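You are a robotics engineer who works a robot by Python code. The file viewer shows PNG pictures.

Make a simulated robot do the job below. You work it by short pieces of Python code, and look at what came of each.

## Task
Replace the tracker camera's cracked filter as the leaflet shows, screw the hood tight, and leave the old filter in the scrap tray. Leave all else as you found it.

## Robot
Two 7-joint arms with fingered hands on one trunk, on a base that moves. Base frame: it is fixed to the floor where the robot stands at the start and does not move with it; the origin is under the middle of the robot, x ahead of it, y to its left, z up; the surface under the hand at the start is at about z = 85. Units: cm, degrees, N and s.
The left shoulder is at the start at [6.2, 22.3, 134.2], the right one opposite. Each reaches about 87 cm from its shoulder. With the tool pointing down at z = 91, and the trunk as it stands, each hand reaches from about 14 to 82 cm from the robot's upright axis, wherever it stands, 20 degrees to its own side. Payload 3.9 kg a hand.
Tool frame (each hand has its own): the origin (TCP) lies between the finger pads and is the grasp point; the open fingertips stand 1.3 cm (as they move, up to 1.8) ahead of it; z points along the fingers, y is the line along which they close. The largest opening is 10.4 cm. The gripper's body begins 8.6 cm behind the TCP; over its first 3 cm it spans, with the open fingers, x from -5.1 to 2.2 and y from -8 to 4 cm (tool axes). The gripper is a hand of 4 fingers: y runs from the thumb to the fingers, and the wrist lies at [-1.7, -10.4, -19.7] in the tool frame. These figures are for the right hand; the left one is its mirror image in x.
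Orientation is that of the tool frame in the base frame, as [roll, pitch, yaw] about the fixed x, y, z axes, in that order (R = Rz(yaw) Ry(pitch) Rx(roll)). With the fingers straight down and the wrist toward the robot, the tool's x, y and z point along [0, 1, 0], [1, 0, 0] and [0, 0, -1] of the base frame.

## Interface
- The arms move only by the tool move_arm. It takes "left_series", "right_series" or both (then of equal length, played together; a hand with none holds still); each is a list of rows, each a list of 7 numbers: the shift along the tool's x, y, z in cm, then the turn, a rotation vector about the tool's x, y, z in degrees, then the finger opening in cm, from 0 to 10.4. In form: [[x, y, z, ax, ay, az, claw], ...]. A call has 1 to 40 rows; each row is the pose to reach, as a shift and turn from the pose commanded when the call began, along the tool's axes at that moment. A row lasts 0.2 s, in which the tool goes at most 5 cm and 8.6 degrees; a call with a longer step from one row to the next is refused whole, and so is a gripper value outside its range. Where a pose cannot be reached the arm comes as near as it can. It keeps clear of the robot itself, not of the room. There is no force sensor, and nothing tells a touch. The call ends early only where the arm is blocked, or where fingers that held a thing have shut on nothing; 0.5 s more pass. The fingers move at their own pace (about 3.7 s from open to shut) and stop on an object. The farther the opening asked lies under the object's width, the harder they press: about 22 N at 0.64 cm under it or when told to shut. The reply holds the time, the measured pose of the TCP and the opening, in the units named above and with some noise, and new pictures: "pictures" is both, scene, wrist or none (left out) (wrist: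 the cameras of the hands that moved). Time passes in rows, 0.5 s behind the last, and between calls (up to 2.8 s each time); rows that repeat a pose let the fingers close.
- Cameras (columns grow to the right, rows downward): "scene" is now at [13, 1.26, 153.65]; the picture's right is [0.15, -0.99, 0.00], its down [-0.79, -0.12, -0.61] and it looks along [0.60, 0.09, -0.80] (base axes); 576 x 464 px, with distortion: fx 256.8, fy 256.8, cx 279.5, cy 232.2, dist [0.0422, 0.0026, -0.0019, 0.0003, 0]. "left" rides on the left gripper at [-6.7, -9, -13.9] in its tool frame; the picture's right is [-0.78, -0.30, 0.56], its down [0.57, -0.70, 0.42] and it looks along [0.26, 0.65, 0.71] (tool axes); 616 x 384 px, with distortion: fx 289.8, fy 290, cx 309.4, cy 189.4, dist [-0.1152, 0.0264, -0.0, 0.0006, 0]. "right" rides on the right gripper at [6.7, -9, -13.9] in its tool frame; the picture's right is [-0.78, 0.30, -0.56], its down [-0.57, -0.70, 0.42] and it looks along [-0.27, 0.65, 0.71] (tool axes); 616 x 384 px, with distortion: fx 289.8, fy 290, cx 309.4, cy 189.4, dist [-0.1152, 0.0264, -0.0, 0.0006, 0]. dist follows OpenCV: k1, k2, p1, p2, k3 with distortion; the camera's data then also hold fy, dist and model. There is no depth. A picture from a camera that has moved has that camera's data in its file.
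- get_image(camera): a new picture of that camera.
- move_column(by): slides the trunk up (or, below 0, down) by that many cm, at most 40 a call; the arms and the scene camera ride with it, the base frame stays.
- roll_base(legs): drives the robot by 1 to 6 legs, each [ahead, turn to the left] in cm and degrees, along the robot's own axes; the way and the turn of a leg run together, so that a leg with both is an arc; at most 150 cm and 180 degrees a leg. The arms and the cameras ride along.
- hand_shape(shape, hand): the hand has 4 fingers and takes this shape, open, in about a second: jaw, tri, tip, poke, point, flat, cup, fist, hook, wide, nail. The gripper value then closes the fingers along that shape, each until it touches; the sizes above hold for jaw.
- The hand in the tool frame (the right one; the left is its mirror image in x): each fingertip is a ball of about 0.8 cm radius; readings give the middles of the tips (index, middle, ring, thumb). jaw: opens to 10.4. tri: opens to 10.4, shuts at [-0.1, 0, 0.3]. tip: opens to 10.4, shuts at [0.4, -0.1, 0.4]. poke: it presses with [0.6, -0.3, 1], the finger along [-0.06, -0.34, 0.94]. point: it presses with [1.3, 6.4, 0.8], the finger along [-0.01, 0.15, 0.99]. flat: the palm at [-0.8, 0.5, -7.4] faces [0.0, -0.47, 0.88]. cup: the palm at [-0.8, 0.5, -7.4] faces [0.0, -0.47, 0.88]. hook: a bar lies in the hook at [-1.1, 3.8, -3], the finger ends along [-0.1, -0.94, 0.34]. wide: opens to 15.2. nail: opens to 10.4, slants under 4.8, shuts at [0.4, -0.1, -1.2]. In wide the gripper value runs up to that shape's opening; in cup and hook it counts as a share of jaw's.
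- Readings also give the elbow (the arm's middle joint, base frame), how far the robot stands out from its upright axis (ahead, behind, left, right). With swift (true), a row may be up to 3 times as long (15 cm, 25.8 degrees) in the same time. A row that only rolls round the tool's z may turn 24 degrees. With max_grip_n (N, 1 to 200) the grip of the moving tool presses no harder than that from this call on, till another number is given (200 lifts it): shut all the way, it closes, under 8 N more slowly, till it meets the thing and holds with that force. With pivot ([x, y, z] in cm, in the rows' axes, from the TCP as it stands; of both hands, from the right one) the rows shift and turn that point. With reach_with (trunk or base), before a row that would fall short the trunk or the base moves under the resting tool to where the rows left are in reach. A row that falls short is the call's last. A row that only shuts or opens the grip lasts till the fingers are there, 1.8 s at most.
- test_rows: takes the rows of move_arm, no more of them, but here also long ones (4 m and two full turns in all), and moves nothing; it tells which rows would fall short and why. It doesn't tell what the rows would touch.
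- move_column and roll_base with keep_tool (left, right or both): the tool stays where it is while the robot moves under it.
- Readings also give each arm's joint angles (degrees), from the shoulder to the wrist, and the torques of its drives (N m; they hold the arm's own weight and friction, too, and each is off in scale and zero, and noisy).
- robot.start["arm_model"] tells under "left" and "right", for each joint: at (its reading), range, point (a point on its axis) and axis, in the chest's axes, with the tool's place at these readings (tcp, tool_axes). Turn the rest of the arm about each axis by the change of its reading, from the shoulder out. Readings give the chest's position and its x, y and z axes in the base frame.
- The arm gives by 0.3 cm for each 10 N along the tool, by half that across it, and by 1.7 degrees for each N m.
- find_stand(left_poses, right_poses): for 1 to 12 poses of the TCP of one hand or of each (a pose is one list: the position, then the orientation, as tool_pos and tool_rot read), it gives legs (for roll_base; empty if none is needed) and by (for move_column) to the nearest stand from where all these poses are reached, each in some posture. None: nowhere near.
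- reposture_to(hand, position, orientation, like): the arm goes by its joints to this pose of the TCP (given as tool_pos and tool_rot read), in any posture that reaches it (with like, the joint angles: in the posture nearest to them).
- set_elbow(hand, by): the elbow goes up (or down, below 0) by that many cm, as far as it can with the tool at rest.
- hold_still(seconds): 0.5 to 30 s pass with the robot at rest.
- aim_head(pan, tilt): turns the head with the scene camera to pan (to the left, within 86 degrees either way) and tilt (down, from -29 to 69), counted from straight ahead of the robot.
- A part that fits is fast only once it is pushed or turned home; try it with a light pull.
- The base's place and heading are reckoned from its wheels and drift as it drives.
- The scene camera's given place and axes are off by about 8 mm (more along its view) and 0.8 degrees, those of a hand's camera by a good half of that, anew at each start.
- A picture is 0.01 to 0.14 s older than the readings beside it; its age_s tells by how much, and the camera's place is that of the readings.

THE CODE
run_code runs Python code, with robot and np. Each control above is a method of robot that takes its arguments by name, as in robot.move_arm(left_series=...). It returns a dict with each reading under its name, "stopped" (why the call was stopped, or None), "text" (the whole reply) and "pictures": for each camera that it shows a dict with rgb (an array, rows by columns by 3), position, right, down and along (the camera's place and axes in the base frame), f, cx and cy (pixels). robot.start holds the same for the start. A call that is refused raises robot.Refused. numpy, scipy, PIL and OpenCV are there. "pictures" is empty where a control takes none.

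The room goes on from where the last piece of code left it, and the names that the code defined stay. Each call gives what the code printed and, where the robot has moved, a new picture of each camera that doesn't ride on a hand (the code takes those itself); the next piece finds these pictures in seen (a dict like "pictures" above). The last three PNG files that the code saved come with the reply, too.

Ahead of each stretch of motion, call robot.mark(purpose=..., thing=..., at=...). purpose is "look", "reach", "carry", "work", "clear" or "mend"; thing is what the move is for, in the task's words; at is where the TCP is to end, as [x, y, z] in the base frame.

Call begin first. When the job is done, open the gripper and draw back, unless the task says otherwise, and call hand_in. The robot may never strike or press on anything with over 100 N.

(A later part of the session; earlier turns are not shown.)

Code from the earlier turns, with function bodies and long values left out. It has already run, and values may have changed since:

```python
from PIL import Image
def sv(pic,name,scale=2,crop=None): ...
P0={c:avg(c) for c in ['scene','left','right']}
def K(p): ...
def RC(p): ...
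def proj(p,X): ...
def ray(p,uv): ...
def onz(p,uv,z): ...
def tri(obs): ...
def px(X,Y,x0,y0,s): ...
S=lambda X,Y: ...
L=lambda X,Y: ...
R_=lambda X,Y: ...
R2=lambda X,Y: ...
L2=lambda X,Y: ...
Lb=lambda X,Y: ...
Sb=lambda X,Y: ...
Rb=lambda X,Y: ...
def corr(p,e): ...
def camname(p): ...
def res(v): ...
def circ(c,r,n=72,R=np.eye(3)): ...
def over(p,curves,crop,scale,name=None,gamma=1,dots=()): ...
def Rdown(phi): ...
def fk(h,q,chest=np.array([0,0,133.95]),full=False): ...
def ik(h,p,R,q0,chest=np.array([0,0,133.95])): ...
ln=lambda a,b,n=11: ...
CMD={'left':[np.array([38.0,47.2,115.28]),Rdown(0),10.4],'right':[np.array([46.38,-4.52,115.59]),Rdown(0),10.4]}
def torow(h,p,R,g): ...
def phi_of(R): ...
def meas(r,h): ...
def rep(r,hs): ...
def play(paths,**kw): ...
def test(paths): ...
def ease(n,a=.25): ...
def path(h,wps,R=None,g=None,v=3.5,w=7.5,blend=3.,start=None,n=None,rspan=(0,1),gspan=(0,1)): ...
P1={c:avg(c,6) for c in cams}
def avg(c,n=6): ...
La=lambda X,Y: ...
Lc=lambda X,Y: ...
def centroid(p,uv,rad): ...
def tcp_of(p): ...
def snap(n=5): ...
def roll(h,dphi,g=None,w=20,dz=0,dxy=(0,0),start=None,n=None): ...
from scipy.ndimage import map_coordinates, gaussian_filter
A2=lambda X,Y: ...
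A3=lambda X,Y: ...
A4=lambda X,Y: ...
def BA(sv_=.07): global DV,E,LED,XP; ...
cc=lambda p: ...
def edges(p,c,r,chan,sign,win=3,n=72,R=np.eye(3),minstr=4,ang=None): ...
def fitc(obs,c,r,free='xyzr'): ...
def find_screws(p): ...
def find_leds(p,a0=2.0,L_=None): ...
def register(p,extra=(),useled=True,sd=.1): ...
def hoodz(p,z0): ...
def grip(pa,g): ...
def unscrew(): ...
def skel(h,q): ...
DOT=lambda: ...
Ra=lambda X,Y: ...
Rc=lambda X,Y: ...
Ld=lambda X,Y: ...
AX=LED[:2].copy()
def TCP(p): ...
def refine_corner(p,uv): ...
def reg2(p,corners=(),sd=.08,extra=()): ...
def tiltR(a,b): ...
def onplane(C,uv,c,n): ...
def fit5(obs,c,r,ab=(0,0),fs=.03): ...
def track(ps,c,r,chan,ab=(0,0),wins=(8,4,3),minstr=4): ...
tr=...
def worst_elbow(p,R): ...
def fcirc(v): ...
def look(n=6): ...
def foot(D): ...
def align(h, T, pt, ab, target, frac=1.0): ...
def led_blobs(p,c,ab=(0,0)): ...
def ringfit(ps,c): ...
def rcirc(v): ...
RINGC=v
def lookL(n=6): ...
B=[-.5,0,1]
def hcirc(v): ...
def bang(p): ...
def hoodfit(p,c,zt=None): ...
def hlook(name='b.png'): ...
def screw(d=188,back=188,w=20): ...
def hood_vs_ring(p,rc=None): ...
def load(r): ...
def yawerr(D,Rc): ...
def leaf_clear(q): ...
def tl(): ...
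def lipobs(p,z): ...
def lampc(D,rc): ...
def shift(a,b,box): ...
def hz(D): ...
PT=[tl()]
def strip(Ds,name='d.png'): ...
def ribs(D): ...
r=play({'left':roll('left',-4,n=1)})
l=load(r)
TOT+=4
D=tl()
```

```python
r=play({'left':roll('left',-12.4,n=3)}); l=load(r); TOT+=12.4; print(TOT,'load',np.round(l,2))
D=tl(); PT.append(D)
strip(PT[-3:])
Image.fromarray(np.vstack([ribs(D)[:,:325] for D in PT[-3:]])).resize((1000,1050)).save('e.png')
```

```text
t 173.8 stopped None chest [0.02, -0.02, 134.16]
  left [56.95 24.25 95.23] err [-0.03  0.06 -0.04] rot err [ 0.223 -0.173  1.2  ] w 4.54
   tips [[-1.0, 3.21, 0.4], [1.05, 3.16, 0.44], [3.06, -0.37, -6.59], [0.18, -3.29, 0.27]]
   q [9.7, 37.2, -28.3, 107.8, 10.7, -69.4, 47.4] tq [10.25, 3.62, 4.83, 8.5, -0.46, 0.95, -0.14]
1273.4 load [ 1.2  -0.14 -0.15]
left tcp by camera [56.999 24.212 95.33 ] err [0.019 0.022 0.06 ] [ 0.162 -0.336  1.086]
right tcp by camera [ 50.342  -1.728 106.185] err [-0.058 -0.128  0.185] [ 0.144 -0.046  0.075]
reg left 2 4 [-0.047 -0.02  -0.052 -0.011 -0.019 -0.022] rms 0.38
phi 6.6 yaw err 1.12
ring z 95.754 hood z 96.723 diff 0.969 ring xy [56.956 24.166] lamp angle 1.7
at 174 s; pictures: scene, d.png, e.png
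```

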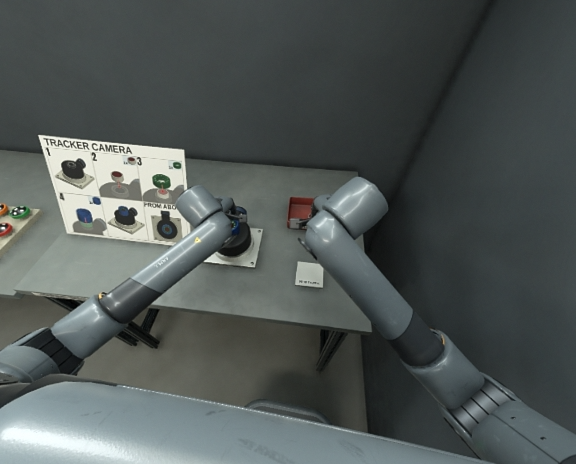

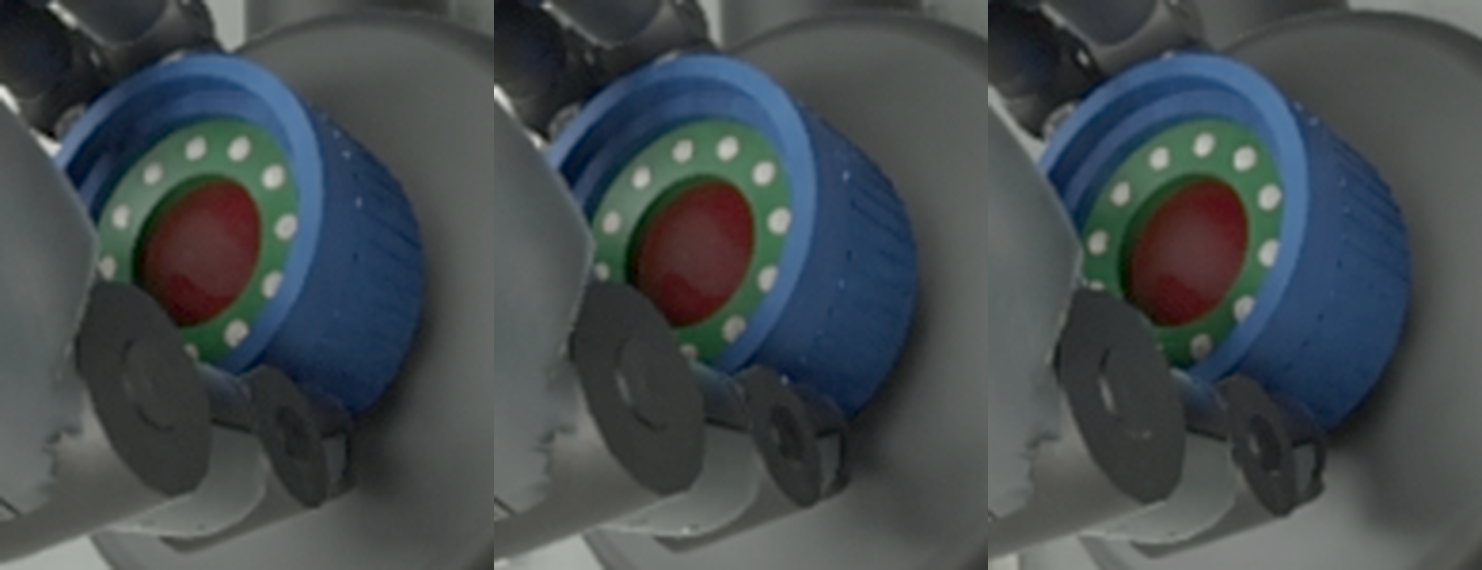

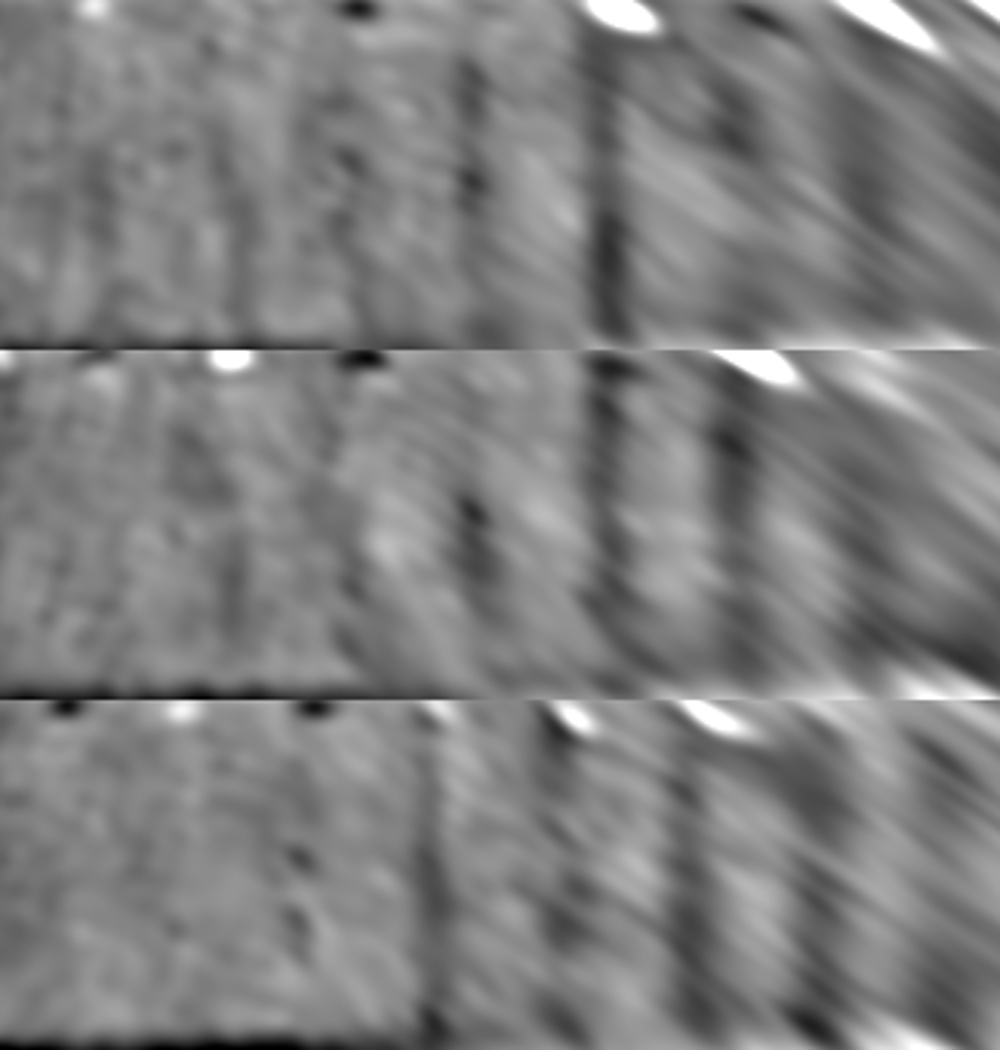

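```python
r=play({'left':roll('left',-5,n=1)}); l=load(r); TOT+=5; print(TOT,'load',np.round(l,2)); r_closed=r
D=tl(); PT.append(D)
strip(PT[-3:])
Image.fromarray(np.vstack([ribs(D)[:,:325] for D in PT[-3:]])).resize((1000,1050)).save('e.png')
```

```text
t 174.4 stopped None chest [0.09, 0.05, 134.05]
  left [56.88 24.53 95.29] err [-0.1   0.34  0.02] rot err [-0.186 -0.407  0.701] w 4.49
   tips [[-0.99, 3.38, 0.38], [1.16, 2.99, 0.48], [3.06, -0.37, -6.59], [0.18, -3.29, 0.27]]
   q [9.5, 39.3, -27.8, 108.3, 15.1, -66.2, 42.2] tq [11.61, 3.54, 4.36, 8.51, -0.19, 1.4, -0.26]
1278.4 load [ 0.7  -0.26 -0.1 ]
left tcp by camera [56.953 24.323 95.268] err [-0.027  0.133 -0.002] [-0.218 -0.355  0.833]
right tcp by camera [ 50.408  -1.718 106.16 ] err [ 0.008 -0.118  0.16 ] [-0.043 -0.207  0.163]
reg left 2 4 [-0.184 -0.001 -0.064  0.012 -0.014  0.014] rms 0.36
phi 1.6 yaw err 0.82
ring z 95.742 hood z 96.714 diff 0.972 ring xy [56.935 24.179] lamp angle 1.6
at 174 s; pictures: scene, d.png, e.png
```

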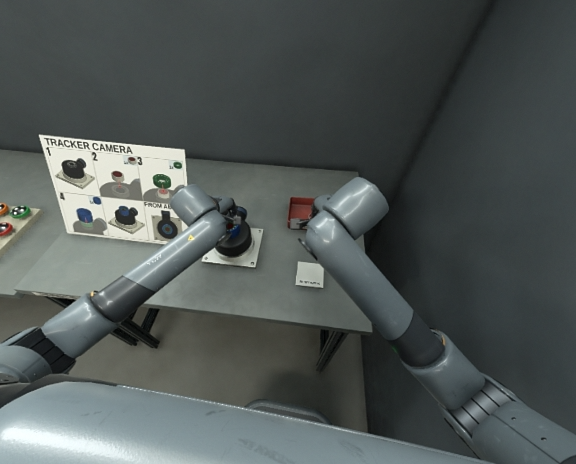

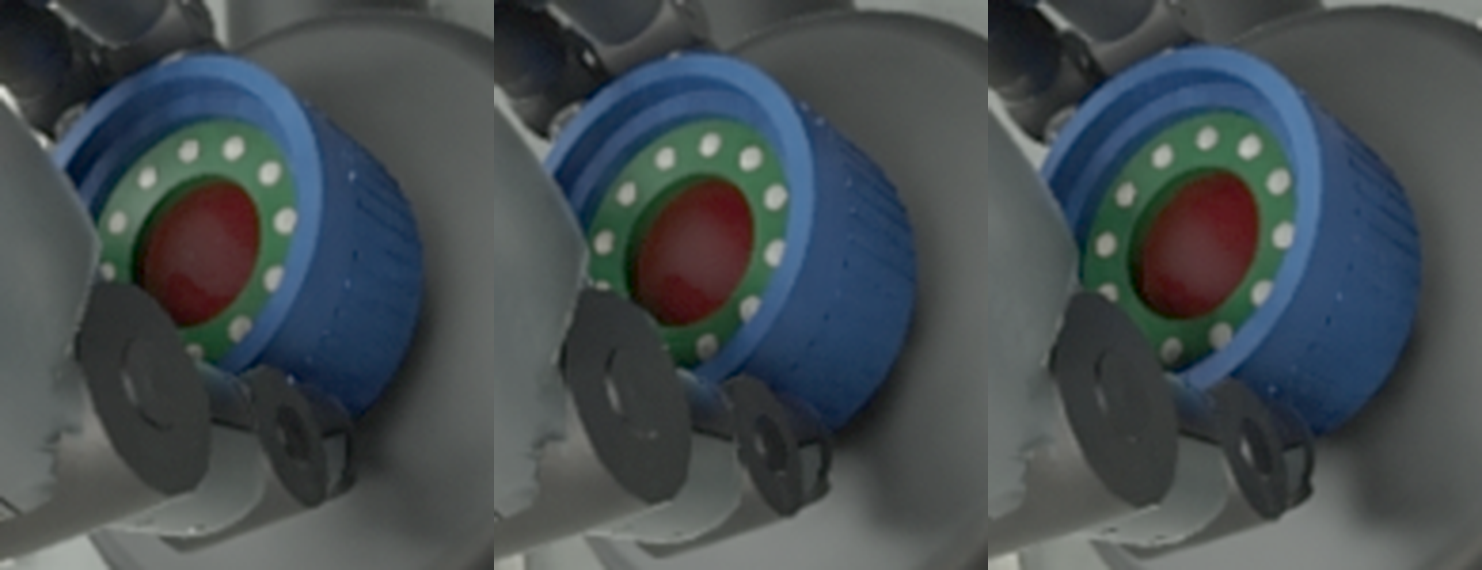

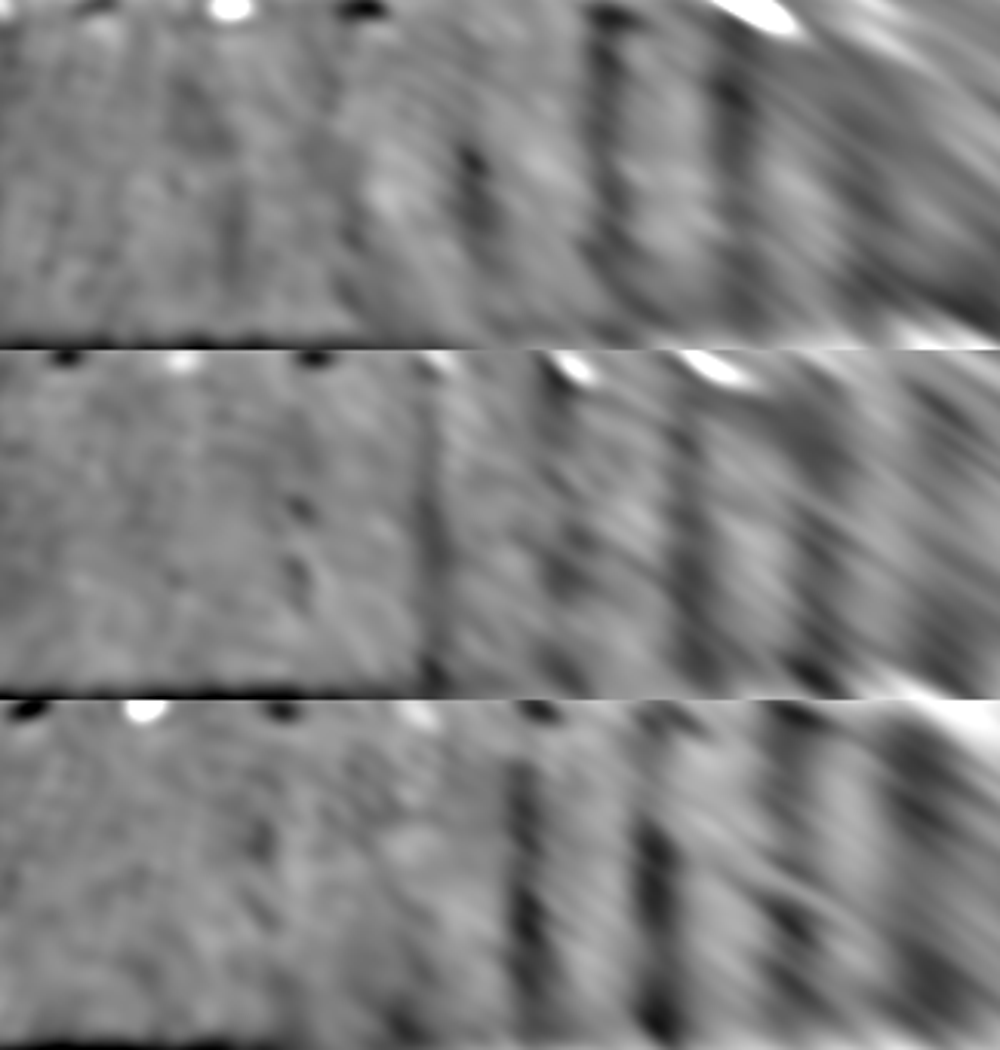

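```python
robot.mark(purpose='clear',thing='hood',at=[46,41,108])
p0,R0,g0=CMD['left']
pa=[(p0,R0,7.6)]
pa+=path('left',[[57,24.2,100],[56,25.5,102.5]],start=pa[-1],g=9,v=3,blend=1.5)
r=play({'left':pa})
PF=snap(8); p=PF['left']; reg2(p,['corner_nr','corner_fr']); hoodz(p,96.7); hood_vs_ring(p); ringfit([p],RINGC[:3])
over(cc(p),[],(270,150,500,370),5,'d.png',.7)
r=play({'left':path('left',[[46,41,108]],Rdown(0),g=10.4,v=4)})
PG=snap(8); reg2(PG['left'],['corner_nl','corner_nr']); reg2(PG['right'],['corner_nr','corner_fr'])
ringfit([PG['left'],PG['right'],p],RINGC[:3])
allp=DOT()[:4]+[XP[k] for k in ['card1','card2','card3','card4','leaftop','leafcorner','leafbase']]
trc=[np.concatenate([ln(tr[i],tr[(i+1)%4],15) for i in range(4)])]
over(cc(PG['left']),[],(0,0,616,384),2.3,'a.png',.8,dots=allp)
over(cc(PG['right']),trc,(0,0,616,384),2.3,'b.png',.7,dots=allp)
```

```text
t 176.9 stopped None chest [-0.09, 0.07, 133.99]
  left [ 56.08  25.5  102.66] err [0.08 0.   0.16] rot err [-0.192 -0.305 -0.299] w 8.87
   tips [[-1.22, 5.25, 0.44], [1.15, 5.15, 0.38], [3.08, -0.73, -5.4], [-0.05, -5.46, 0.31]]
   q [10.3, 43.7, -21.6, 118.0, 22.7, -75.3, 39.8] tq [11.57, 5.66, 6.38, 6.36, -1.2, 0.7, 0.18]
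left tcp by camera [ 55.9    25.411 102.649] err [-0.1   -0.089  0.149] [-0.178 -0.394 -0.218]
right tcp by camera [ 50.527  -1.871 106.078] err [ 0.127 -0.271  0.078] [ 0.064 -0.135  0.113]
reg left 3 5 [-0.121  0.008 -0.004  0.014 -0.018  0.046] rms 0.24
hood (array([56.979, 24.187, 96.724,  2.9  ]), np.float64(0.018), 72) (array([56.949, 24.145, 96.796,  2.9  ]), np.float64(0.005), 72)
  tcp [ 55.932  25.513 102.722] hoodtop in tool [-1.335  0.974  6.008]
ring z 95.727 hood z 96.724 diff 0.997 ring xy [56.938 24.162] lamp angle 2.1
ring [56.973 24.183 95.688 -0.33  -0.55 ] 0.006 12
t 178.6 stopped None chest [-0.07, 0.04, 133.99]
  left [ 46.03  41.13 108.08] err [0.03 0.13 0.08] rot err [-0.  -0.  -0.1] w 10.36
   tips [[-1.21, 5.97, 0.24], [1.19, 5.99, 0.35], [3.08, -0.73, -5.4], [0.07, -6.04, 0.13]]
   q [-18.2, 54.0, 14.8, 130.3, 47.6, -71.7, 20.4] tq [6.37, 9.67, 7.2, 5.25, -1.0, 0.77, 0.19]
left tcp by camera [ 46.029  41.115 107.977] err [ 0.029  0.115 -0.023] [-0.066 -0.092 -0.057]
right tcp by camera [ 50.563  -1.884 106.037] err [ 0.163 -0.284  0.037] [ 0.066 -0.128  0.092]
reg left 3 5 [-0.004 -0.015 -0.055  0.009  0.008 -0.017] rms 0.13
reg right 2 4 [ 0.014  0.05  -0.078 -0.009 -0.001 -0.01 ] rms 0.16
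ring [56.971 24.176 95.685  0.189  0.377] 0.01 31
at 179 s; pictures: scene, d.png, a.png, b.png
```

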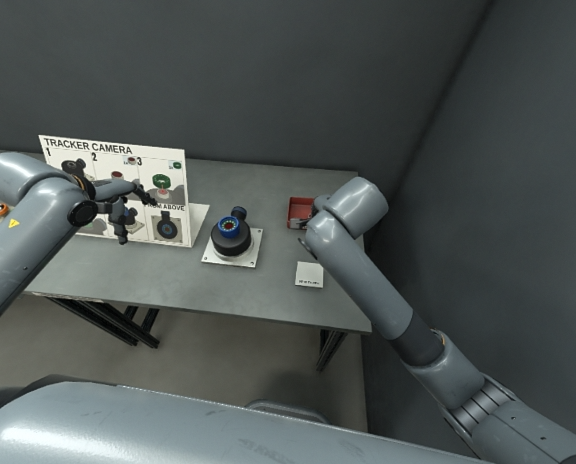

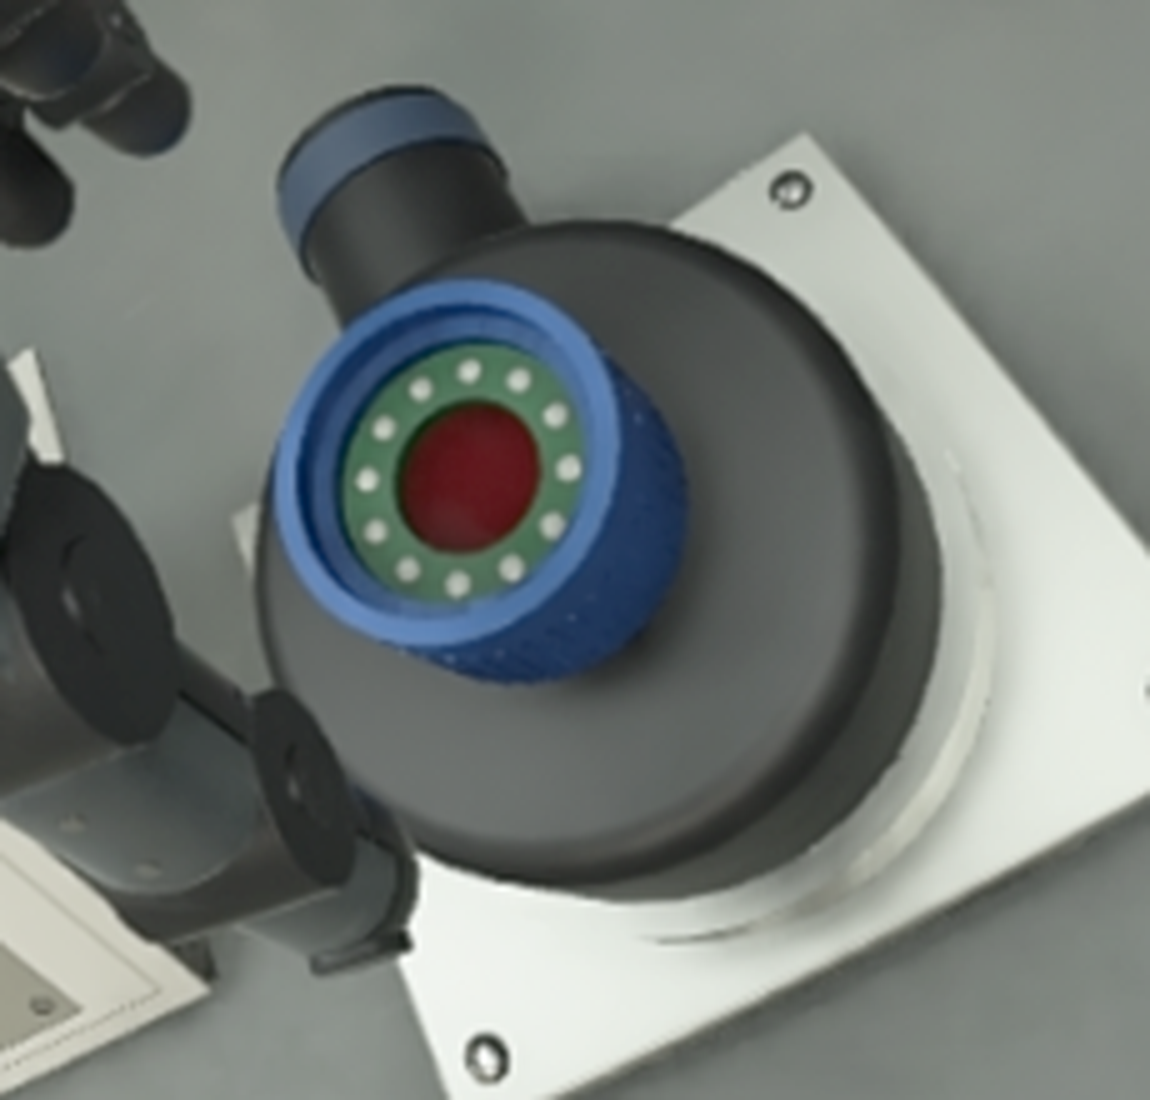

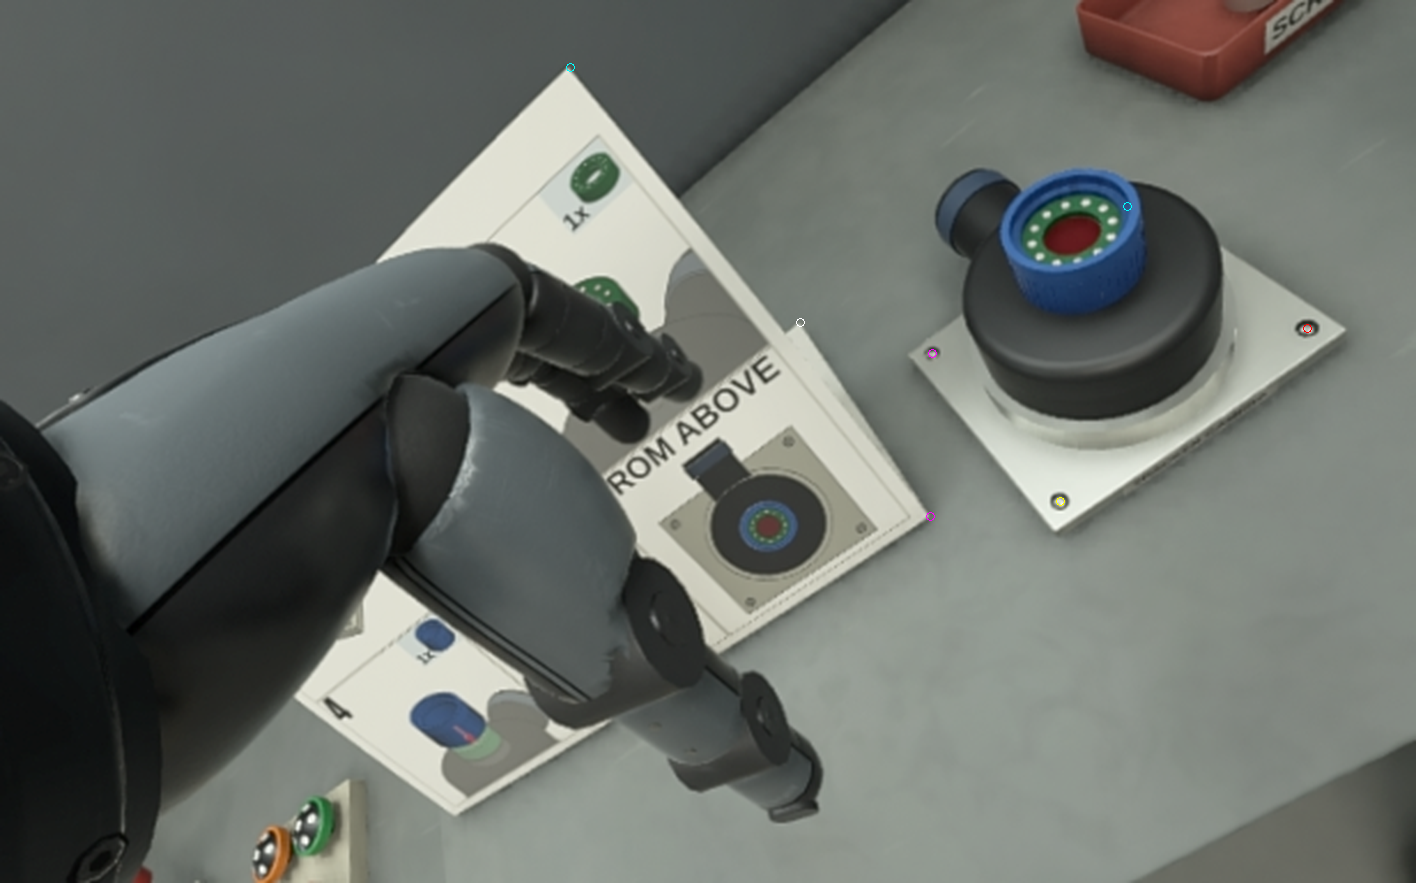

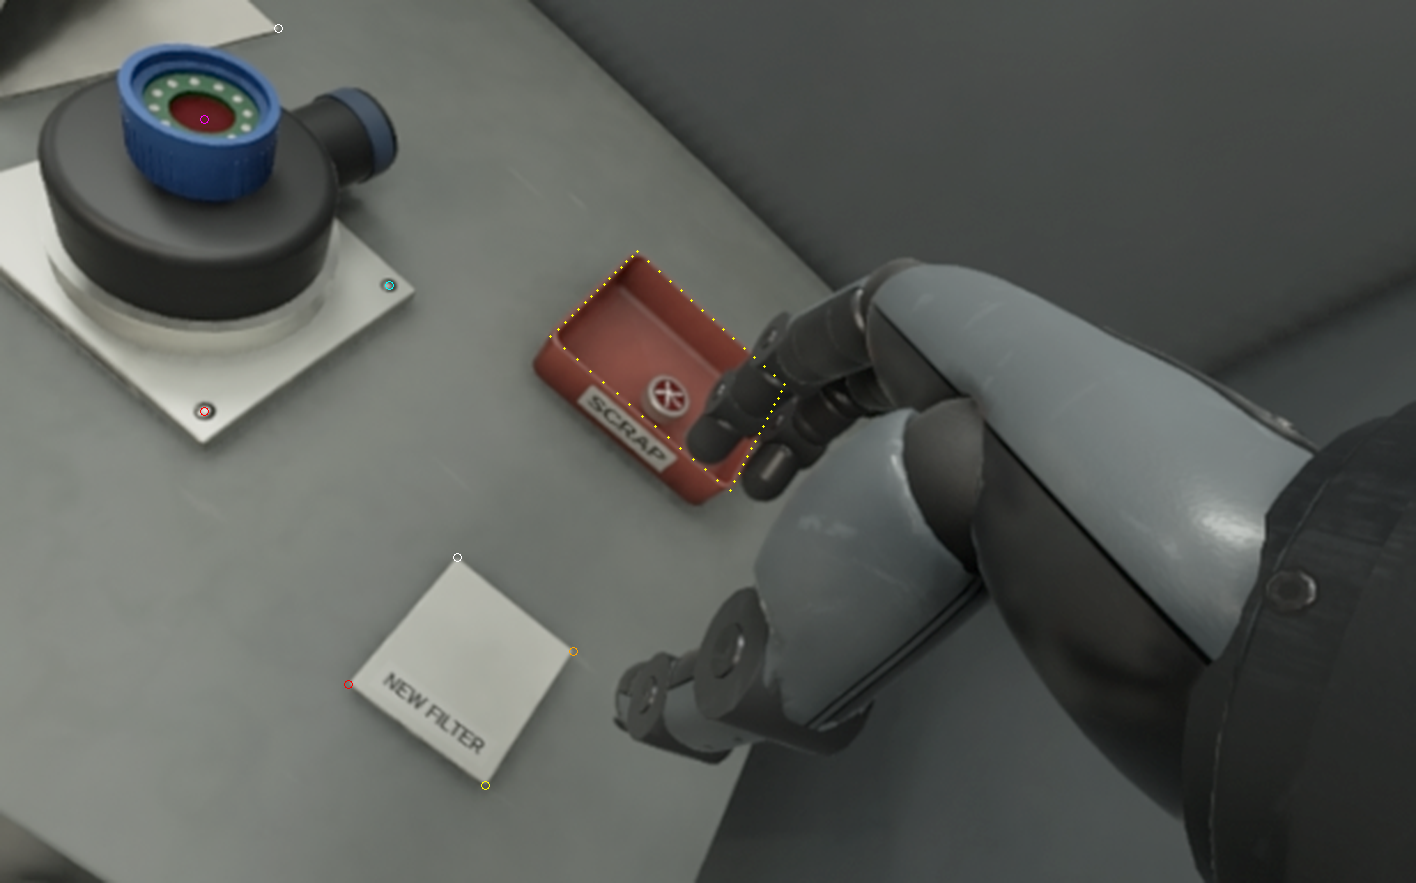

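```python
def ribphase(D,N):
    g=ribs(D)[15:95,:325].astype(float).mean(0); a=bang(D['left'])-5+.2*np.arange(325); w=np.hanning(160); s=slice(110,270)
    z=((g[s]-g[s].mean())*w*np.exp(1j*N*np.radians(a[s]))).sum(); return round(np.degrees(np.angle(-z))/N,2),round(abs(z))
for N in (43,44): print(N,[ribphase(D,N) for D in PT[-4:]+[PF]])
print('start'); track([P0['left'],P0['right'],P1['left']],[*AX,96.72],2.9,B,wins=(2,1.5))
print('end'); track([PG['left'],PG['right'],PF['left']],[*AX,96.72],2.9,B,wins=(2,1.5))
print(hz(PG),r['stands out'])
```

```text
43 [(np.float64(-2.2), 1038), (np.float64(3.05), 1228), (np.float64(-3.77), 917), (np.float64(-3.8), 1480), (np.float64(-3.03), 552)]
44 [(np.float64(4.04), 1021), (np.float64(0.95), 1210), (np.float64(2.19), 903), (np.float64(2.01), 1466), (np.float64(2.58), 552)]
start
fit [56.982 24.175 96.737 -0.187 -1.652] 0.017 252
end
fit [57.01  24.183 96.647  0.141 -0.798] 0.013 264
(array([-0.069, -0.008, -0.028]), np.float64(-0.28)) [57.8, 23.5, 53.8, 33.8]
at 179 s; pictures: none, as the robot has not moved
```

Request:
hand_in()

```text
Handed in.
```

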